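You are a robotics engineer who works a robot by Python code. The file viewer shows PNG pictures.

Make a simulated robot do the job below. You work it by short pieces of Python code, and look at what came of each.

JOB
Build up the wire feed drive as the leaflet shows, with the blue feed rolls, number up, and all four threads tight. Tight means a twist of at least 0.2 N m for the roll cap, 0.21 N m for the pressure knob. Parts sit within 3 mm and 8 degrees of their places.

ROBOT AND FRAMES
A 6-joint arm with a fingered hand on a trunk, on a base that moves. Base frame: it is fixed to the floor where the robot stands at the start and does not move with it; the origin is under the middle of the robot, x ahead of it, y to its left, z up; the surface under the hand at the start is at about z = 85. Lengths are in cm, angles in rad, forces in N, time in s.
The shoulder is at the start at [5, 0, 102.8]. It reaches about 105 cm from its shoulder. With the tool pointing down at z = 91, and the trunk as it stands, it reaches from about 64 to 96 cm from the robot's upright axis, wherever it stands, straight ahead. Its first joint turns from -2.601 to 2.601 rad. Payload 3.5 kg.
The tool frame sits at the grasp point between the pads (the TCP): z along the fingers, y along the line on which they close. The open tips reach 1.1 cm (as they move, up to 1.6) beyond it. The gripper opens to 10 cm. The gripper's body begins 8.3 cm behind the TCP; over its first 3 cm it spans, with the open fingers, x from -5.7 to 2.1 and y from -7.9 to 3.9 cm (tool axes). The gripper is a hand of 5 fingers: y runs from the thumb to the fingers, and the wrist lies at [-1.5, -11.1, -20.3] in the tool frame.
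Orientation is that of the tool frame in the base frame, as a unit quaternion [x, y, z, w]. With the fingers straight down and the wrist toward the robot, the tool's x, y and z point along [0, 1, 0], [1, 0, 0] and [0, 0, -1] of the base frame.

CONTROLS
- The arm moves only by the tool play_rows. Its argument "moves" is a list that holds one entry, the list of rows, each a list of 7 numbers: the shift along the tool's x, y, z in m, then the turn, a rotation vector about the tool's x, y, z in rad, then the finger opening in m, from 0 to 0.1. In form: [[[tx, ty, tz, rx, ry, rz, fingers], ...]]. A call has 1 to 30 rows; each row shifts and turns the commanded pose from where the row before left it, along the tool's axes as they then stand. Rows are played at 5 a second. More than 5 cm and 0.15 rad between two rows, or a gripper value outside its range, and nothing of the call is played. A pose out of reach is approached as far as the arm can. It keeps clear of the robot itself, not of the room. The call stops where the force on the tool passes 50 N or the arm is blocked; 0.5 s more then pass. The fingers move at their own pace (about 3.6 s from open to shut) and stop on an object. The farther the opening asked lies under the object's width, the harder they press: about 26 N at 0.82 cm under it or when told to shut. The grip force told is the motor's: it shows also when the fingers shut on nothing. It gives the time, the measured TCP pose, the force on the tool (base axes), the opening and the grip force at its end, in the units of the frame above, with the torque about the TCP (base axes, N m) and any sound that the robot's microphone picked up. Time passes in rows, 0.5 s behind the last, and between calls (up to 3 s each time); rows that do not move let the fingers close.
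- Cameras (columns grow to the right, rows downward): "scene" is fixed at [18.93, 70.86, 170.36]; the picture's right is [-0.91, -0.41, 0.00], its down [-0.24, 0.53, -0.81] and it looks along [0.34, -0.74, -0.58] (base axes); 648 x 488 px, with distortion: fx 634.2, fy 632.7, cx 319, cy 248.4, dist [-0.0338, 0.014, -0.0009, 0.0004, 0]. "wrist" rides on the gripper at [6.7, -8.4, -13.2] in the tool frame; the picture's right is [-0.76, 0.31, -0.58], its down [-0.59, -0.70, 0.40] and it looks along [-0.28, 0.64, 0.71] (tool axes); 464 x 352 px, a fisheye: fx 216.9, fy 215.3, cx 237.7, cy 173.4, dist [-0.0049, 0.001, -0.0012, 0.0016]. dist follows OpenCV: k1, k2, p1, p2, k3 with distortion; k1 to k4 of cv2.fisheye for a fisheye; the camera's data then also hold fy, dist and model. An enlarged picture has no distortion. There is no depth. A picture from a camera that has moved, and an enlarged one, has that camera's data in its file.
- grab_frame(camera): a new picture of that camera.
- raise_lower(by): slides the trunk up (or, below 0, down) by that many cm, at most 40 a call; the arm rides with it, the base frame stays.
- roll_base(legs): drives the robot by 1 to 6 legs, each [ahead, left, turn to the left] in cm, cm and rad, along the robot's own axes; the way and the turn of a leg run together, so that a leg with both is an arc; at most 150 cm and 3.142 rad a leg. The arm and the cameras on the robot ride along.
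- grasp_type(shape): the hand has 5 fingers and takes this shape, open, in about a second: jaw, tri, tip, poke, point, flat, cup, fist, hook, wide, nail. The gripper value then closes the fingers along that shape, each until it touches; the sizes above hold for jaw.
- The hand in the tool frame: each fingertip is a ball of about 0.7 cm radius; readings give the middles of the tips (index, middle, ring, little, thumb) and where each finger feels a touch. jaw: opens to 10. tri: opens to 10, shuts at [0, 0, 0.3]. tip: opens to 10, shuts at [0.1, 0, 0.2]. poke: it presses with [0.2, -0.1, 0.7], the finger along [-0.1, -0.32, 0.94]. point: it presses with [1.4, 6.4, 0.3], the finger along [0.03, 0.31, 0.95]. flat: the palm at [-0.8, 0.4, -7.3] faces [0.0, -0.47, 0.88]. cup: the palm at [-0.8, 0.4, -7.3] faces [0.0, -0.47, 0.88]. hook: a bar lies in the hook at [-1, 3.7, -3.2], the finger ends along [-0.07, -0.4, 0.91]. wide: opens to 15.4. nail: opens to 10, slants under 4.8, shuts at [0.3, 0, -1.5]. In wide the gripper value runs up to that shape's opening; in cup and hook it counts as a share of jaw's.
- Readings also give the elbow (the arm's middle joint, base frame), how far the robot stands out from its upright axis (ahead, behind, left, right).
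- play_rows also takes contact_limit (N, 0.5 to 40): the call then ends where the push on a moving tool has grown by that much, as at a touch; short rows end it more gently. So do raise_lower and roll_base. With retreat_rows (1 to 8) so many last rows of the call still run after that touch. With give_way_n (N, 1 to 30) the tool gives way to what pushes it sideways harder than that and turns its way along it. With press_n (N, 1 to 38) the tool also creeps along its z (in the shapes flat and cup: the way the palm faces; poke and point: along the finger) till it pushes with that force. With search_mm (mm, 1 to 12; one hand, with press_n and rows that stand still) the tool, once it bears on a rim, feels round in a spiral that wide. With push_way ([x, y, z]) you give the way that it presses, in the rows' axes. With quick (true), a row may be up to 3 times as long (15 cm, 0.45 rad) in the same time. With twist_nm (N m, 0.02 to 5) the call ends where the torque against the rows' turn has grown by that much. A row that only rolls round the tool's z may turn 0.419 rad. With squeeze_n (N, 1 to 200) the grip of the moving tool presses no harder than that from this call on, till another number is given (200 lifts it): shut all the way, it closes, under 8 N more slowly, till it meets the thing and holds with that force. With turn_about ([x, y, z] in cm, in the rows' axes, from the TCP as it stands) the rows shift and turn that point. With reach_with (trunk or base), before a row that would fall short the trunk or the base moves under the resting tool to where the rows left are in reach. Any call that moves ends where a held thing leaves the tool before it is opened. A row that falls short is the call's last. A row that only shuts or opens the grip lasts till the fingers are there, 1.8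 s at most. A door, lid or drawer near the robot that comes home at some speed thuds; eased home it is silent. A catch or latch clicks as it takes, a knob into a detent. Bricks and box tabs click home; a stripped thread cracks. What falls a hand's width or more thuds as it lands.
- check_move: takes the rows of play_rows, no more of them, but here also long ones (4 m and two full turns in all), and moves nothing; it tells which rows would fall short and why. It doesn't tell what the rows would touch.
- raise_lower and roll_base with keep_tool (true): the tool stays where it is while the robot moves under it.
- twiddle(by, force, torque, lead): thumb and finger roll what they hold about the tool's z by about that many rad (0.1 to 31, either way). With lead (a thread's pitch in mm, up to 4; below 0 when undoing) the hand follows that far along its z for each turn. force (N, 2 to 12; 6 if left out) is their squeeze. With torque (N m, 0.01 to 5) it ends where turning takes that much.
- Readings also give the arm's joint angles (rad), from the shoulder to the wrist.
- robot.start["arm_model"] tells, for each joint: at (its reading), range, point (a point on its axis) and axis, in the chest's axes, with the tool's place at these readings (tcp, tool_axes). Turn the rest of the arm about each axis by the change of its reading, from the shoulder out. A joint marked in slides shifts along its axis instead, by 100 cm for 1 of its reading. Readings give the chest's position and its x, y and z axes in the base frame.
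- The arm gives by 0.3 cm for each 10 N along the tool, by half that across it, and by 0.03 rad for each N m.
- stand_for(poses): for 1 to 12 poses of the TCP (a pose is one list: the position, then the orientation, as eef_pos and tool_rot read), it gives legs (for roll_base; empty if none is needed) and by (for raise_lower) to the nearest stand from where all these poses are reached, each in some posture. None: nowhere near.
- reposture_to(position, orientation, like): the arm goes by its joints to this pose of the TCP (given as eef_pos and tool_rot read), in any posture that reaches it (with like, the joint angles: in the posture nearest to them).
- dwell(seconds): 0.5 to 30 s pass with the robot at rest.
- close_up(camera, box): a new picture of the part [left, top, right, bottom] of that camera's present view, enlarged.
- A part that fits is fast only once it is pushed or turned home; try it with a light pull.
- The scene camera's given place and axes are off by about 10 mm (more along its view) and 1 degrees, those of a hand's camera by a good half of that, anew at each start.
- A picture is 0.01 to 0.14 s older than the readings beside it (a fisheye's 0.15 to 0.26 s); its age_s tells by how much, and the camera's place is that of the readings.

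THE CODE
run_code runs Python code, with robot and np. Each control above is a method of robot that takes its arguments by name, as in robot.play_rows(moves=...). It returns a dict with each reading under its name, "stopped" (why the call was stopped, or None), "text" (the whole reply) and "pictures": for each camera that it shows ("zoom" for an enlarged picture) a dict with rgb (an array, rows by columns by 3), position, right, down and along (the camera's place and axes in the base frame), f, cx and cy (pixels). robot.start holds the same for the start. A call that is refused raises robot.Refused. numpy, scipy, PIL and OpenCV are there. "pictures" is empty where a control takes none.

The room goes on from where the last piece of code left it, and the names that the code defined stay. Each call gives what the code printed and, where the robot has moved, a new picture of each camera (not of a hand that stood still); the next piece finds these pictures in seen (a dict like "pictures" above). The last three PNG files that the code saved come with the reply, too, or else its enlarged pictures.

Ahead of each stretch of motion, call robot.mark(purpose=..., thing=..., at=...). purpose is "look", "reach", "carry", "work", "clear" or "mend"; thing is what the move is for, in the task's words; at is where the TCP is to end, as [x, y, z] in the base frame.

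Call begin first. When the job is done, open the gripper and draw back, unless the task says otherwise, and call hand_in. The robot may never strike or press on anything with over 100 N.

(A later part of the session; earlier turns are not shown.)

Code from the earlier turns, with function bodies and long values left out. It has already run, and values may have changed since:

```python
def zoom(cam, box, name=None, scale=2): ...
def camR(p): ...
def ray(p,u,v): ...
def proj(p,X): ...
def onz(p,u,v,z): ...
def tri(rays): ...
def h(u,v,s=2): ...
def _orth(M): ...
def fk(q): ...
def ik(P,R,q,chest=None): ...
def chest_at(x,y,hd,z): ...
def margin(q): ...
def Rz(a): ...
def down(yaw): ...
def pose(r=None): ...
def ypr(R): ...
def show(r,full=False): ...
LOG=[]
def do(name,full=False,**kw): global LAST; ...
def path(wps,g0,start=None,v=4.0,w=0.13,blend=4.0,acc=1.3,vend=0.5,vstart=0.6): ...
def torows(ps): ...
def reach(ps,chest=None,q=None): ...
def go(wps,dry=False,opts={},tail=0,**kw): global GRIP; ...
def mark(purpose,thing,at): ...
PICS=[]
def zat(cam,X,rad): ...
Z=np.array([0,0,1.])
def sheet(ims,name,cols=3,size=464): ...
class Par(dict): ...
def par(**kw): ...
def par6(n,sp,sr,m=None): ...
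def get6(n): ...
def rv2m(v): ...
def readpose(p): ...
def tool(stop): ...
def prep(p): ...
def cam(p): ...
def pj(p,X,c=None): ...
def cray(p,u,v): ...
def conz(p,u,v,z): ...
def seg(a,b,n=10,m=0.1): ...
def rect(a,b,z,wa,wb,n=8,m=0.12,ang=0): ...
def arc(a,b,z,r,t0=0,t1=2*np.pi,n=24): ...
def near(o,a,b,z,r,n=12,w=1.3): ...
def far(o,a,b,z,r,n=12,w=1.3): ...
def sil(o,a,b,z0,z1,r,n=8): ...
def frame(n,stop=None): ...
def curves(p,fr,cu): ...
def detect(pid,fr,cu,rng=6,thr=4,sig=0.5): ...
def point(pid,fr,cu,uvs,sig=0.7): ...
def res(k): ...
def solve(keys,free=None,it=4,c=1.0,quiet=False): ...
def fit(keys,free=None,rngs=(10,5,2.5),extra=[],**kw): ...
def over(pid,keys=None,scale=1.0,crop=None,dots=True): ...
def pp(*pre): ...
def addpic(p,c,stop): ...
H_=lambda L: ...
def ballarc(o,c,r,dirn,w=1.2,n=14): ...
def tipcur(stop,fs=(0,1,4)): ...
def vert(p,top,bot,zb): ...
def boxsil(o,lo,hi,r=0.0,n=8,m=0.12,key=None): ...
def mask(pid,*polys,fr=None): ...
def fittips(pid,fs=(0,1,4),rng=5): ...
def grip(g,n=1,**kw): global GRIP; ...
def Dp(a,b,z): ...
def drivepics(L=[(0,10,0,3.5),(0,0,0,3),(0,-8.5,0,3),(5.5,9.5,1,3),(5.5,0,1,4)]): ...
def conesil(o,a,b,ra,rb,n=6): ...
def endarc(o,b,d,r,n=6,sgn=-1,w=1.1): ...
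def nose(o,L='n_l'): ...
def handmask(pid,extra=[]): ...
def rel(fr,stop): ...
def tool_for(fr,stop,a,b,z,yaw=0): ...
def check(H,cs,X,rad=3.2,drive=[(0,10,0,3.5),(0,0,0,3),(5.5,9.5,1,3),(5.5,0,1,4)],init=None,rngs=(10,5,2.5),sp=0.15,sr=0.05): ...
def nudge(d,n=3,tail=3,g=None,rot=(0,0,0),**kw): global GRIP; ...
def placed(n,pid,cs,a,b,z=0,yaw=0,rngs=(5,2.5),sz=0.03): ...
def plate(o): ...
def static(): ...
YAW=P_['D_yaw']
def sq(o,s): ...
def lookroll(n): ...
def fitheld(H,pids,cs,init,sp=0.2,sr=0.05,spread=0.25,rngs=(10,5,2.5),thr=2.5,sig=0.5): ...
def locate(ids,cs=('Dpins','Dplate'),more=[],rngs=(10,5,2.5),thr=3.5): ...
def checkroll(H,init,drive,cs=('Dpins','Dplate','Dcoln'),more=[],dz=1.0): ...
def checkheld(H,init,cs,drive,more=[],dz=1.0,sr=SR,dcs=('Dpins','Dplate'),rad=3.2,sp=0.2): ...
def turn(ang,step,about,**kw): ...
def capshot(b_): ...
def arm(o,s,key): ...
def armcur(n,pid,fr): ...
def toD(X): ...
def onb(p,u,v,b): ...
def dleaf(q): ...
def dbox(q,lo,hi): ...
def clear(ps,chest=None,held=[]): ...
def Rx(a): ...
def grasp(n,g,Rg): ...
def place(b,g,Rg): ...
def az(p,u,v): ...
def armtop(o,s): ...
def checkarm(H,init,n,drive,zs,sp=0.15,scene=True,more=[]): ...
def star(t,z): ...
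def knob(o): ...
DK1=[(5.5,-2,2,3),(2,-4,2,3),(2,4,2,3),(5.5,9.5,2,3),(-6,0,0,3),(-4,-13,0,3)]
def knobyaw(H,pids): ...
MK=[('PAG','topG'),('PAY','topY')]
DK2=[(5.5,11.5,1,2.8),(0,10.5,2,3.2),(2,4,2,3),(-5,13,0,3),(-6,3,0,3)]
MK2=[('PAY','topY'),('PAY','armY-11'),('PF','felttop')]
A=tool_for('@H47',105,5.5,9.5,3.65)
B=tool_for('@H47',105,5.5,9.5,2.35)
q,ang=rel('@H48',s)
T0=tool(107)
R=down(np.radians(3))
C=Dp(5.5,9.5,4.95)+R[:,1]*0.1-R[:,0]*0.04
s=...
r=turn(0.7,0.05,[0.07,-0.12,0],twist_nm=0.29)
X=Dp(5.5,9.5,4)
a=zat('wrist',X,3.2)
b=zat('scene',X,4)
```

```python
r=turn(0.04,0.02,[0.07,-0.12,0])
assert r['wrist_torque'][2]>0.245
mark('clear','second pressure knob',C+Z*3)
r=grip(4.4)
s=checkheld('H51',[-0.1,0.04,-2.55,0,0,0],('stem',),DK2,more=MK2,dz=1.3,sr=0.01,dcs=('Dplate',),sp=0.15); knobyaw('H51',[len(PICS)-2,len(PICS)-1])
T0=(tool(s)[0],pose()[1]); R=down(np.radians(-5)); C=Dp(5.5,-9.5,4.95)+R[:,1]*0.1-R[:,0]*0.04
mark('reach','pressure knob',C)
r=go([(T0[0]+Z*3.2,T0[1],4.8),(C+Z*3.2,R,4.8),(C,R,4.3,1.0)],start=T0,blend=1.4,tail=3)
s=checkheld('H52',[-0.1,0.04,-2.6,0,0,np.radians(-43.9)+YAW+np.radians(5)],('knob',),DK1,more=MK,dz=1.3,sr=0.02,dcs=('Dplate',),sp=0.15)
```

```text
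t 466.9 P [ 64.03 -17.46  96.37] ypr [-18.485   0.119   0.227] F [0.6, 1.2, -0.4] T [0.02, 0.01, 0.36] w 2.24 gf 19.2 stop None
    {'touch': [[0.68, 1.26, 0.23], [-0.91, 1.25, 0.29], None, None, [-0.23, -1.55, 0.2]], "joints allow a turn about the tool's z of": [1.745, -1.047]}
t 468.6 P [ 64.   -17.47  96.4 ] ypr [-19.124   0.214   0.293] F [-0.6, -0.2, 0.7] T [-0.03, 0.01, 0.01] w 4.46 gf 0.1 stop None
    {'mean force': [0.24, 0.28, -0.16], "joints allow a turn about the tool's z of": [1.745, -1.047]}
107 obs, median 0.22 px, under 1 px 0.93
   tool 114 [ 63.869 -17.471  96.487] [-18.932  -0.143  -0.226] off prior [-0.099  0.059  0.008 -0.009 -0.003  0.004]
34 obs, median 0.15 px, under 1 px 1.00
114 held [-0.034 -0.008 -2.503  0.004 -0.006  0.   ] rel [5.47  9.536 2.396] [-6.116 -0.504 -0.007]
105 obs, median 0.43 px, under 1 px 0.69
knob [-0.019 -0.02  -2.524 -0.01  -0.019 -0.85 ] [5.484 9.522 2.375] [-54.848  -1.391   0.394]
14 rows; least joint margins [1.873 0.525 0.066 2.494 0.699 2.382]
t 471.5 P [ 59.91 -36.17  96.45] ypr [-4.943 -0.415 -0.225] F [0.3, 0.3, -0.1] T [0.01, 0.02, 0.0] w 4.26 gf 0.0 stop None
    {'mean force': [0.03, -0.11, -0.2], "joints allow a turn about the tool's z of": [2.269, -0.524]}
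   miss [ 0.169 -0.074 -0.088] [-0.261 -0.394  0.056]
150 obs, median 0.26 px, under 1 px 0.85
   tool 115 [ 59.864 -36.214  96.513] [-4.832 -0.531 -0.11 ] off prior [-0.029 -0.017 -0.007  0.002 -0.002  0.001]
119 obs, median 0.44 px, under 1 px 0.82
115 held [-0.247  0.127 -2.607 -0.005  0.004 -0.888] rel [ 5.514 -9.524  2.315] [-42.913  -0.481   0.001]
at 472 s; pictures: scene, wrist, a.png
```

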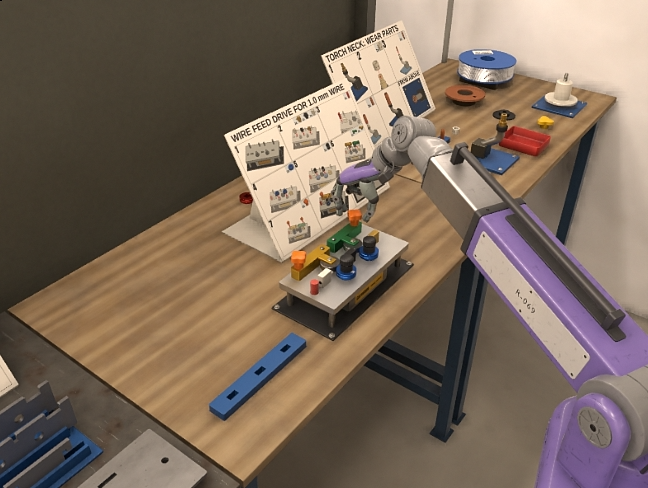

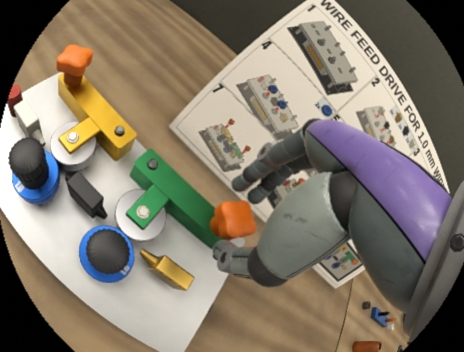

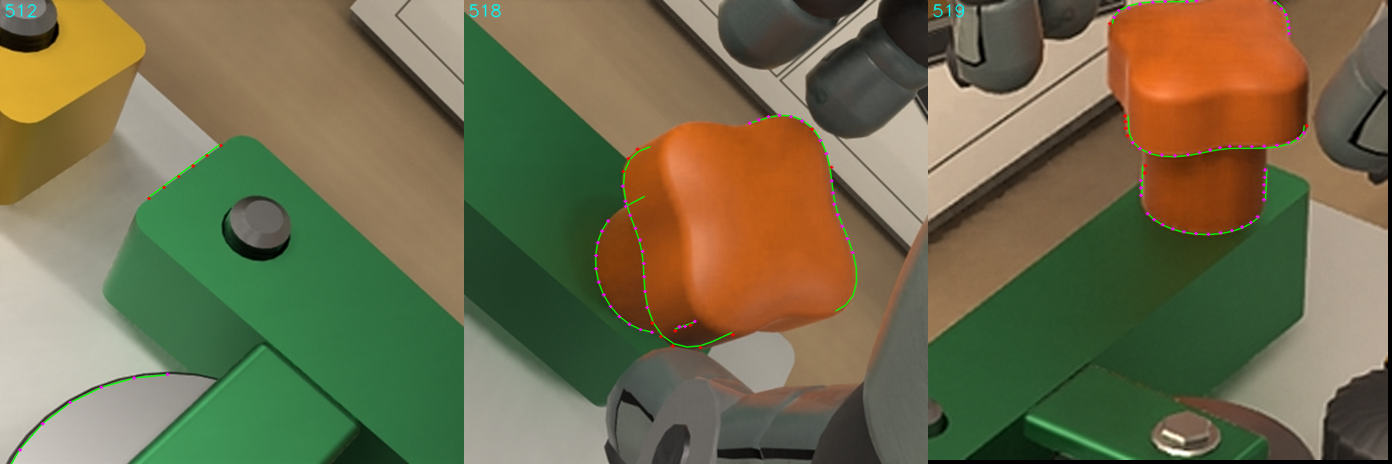

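```python
mark('work','pressure knob',C)
r=nudge(-R[:,1]*0.12+R[:,0]*0.07,n=1,tail=7,g=0,squeeze_n=20); print(r['fingertips'])
r=turn(0.7,0.05,[0.05,-0.12,0],twist_nm=0.30); print(r['fingertips'])
X=Dp(5.5,-9.5,4); a=zat('wrist',X,3.2); b=zat('scene',X,4); sheet([over(a['id']),over(b['id'],None,2.3,(224,150,424,350))],'a.png')
```

```text
t 473.6 P [ 59.9  -36.1   96.42] ypr [-4.781 -0.415 -0.226] F [1.0, 1.2, -0.4] T [-0.01, -0.01, 0.05] w 2.12 gf 19.7 stop None
    {'mean force': [0.28, 0.15, 0.15], 'touch': [[0.6, 1.27, 0.39], [-0.73, 1.14, 0.36], None, None, [0.01, -1.79, 0.34]], "joints allow a turn about the tool's z of": [2.269, -0.524]}
[[0.88, 1.59, 0.36], [-0.98, 1.58, 0.37], [-2.32, -1.88, -4.97], [-3.13, -1.86, -5.97], [-0.12, -2.16, 0.32]]
t 478.2 P [ 59.89 -36.14  96.43] ypr [-33.283  -0.419   0.294] F [1.1, 2.9, -0.1] T [0.0, -0.01, 0.35] w 1.91 gf 20.5 stop stopped in row 11: the torque grew by the amount asked; the commanded pose is now the measured one
    {'touch': [[0.76, 1.17, 0.4], [-0.67, 1.3, 0.33], None, None, [0.09, -1.71, 0.32]], "joints allow a turn about the tool's z of": [1.745, -1.047], 'stopped in row 11': 'the torque grew by the amount asked; the commanded pose is now the measured one'}
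[[0.86, 1.46, 0.45], [-0.98, 1.58, 0.37], [-2.32, -1.97, -5.39], [-3.22, -1.7, -6.36], [-0.03, -2.19, 0.27]]
at 478 s; pictures: scene, wrist, a.png
```

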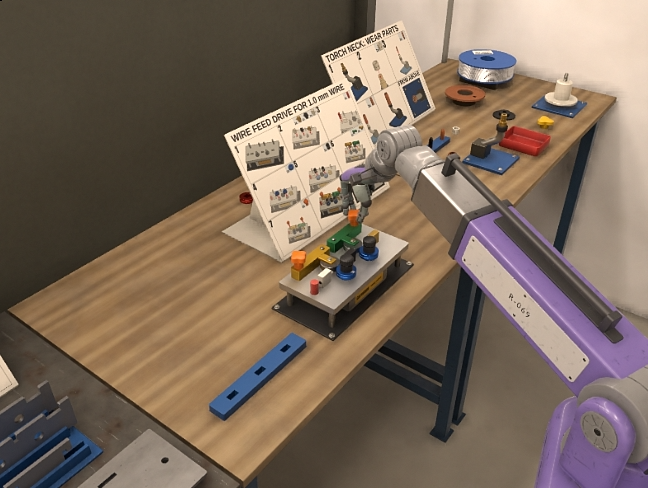

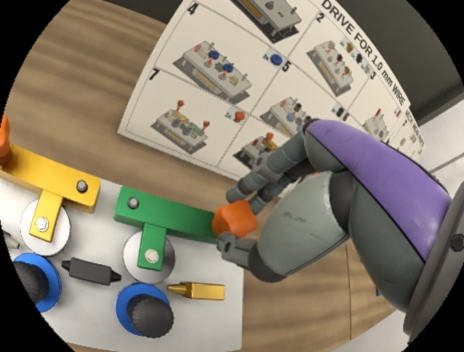

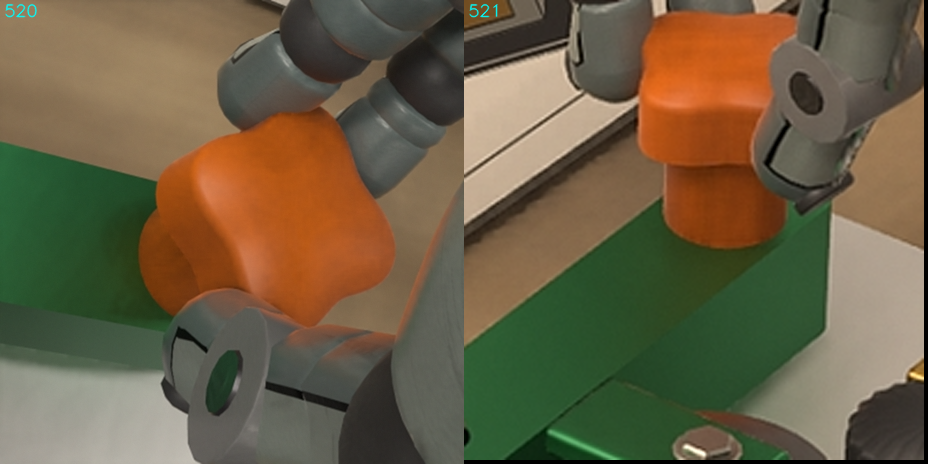

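```python
E=np.array([52.,-40.,110.]); mark('clear','pressure knob',E)
r=grip(4.5)
T0=pose()
r=go([(T0[0]+Z*4.5,T0[1],6,2),(E,T0[1],10)],start=T0,blend=2,tail=3,v=3)
ids=[zat('scene',Dp(*x),4)['id'] for x in [(2,8,2),(1,0,2),(2,-7,2)]]; big=zat('scene',Dp(2,0,1.5),10)['id']; w=zat('wrist',Dp(1,-1,1),14)['id']
for n,cs,a,b,z,y,i in [('brass',('guide',),0,-8.5,0,0,2),('black',('guide',),0,0,0,0,1),('white',('guide',),0,8.5,0,0,0),('plug',('felttop',),0,11.7,-1.4,0,0),('rollL',('rollo',),-2,4,0.6,0,1),('rollR',('rollo',),-2,-4,0.6,0,1),
   ('capL',('cap',),-2,4,1.8,0,1),('capR',('cap',),-2,-4,1.8,0,1),('armYl',('armY-11','topY'),5.5,5.75,0,0,0),('armGr',('armG-11','topG'),5.5,-5.75,0,0,2),('knobL',('knob',),5.5,9.5,2.35,-0.96,0),('knobR',('knob',),5.5,-9.5,2.35,-0.96,2)]:
    placed('Z'+n,ids[i],cs,a,b,z,y)
sheet([over(big,[],1.6)],'a.png'); sheet([over(w,[],1.8)],'b.png')
print([ (i,l[0],k,v) for i,l in enumerate(LOG) for k,v in l[2].items() if 'sound' in k or 'heard' in k])
print('largest force',max(np.linalg.norm(l[2]['wrist_force']) for l in LOG))
```

```text
t 480.1 P [ 59.82 -36.08  96.33] ypr [-33.795  -0.263   0.249] F [0.4, -0.5, 0.8] T [-0.02, -0.01, 0.02] w 4.47 gf 0.2 stop None
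    {'mean force': [0.37, 0.62, -0.28], "joints allow a turn about the tool's z of": [1.745, -1.047]}
11 rows; least joint margins [1.815 0.362 0.105 2.759 0.603 2.858]
t 482.3 P [ 51.84 -40.13 110.09] ypr [-33.795  -0.263   0.249] F [1.0, 0.5, 0.0] T [0.04, 0.02, 0.02] w 10.01 gf 0.1 stop None
    {'mean force': [-0.23, -0.26, 0.42], "joints allow a turn about the tool's z of": [1.571, -0.873]}
   miss [-0.16 -0.13  0.09] [0. 0. 0.]
35 obs, median 0.18 px, under 1 px 0.91
Zbrass [-0.07  -8.455 -0.005] [1.211 1.428 1.374]
31 obs, median 0.24 px, under 1 px 0.84
Zblack [ 0.031 -0.009  0.006] [ 0.811 -0.088 -0.487]
38 obs, median 0.29 px, under 1 px 1.00
Zwhite [-0.038  8.49   0.01 ] [1.143 0.633 0.409]
40 obs, median 0.05 px, under 1 px 0.95
Zplug [-0.071 11.746 -1.41 ] [ 0.    -0.255 -0.208]
24 obs, median 0.12 px, under 1 px 1.00
ZrollL [-1.995  4.014  0.601] [0.    0.162 0.164]
25 obs, median 0.10 px, under 1 px 1.00
ZrollR [-1.98  -3.959  0.596] [0.001 0.296 0.275]
60 obs, median 0.24 px, under 1 px 0.90
ZcapL [-1.982  3.993  1.791] [ 0.005 -0.64  -0.865]
60 obs, median 0.11 px, under 1 px 0.98
ZcapR [-1.98  -3.999  1.793] [ 0.004 -0.549 -0.766]
95 obs, median 0.13 px, under 1 px 0.87
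ZarmYl [5.454 5.688 0.004] [-0.289  0.013  0.035]
96 obs, median 0.16 px, under 1 px 0.80
ZarmGr [ 5.448 -5.768  0.   ] [-0.123  0.029 -0.011]
61 obs, median 0.25 px, under 1 px 0.85
ZknobL [5.497 9.514 2.342] [-55.12    0.362   0.474]
66 obs, median 0.17 px, under 1 px 0.86
ZknobR [ 5.5   -9.483  2.343] [-53.903   0.043   0.15 ]
[]
largest force 21.46345731703073
at 482 s; pictures: scene, wrist, a.png, b.png
```

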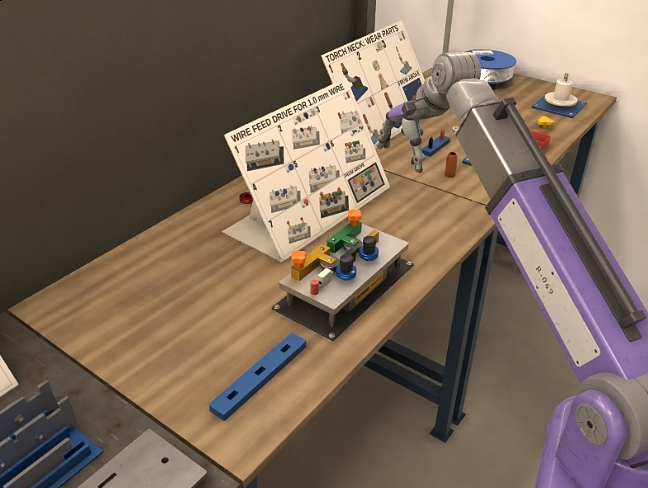

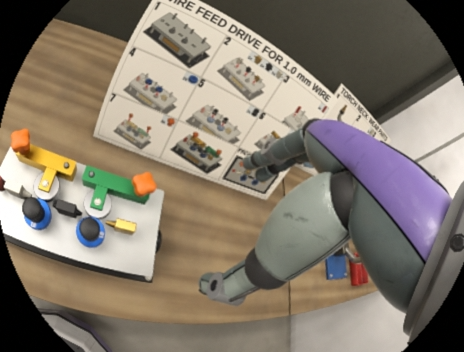

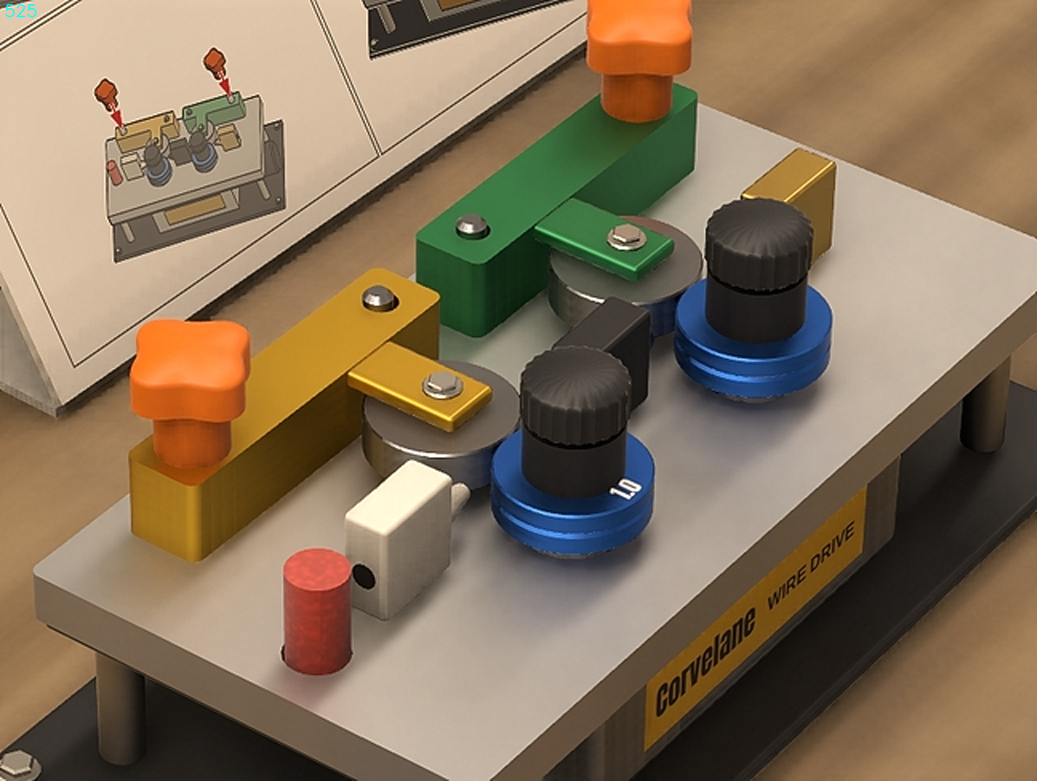

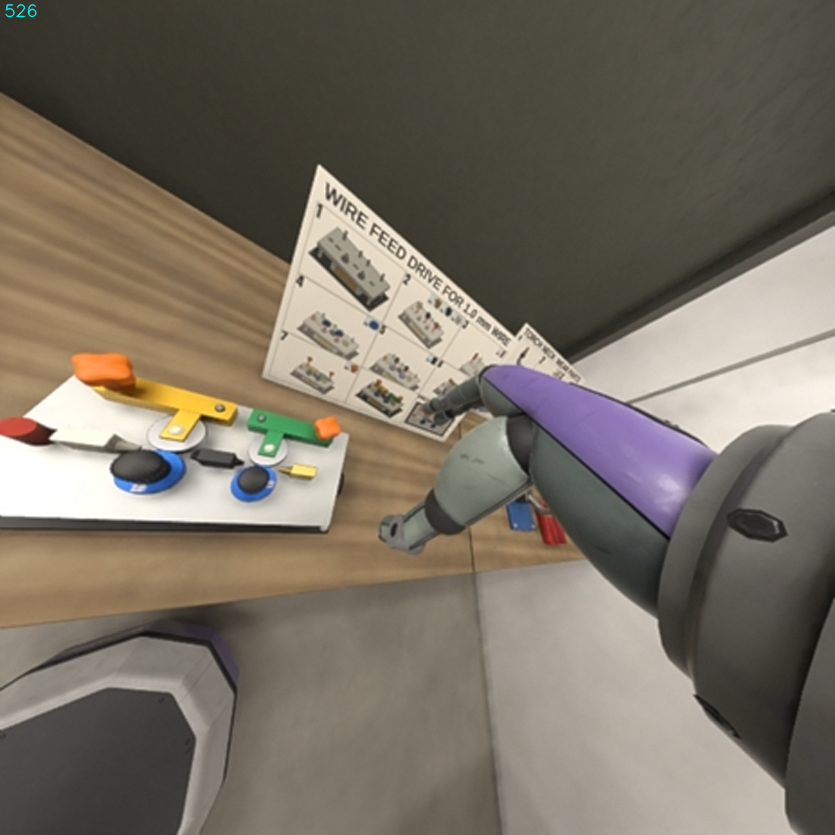

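Request:
hand_in()

```text
Handed in.
```

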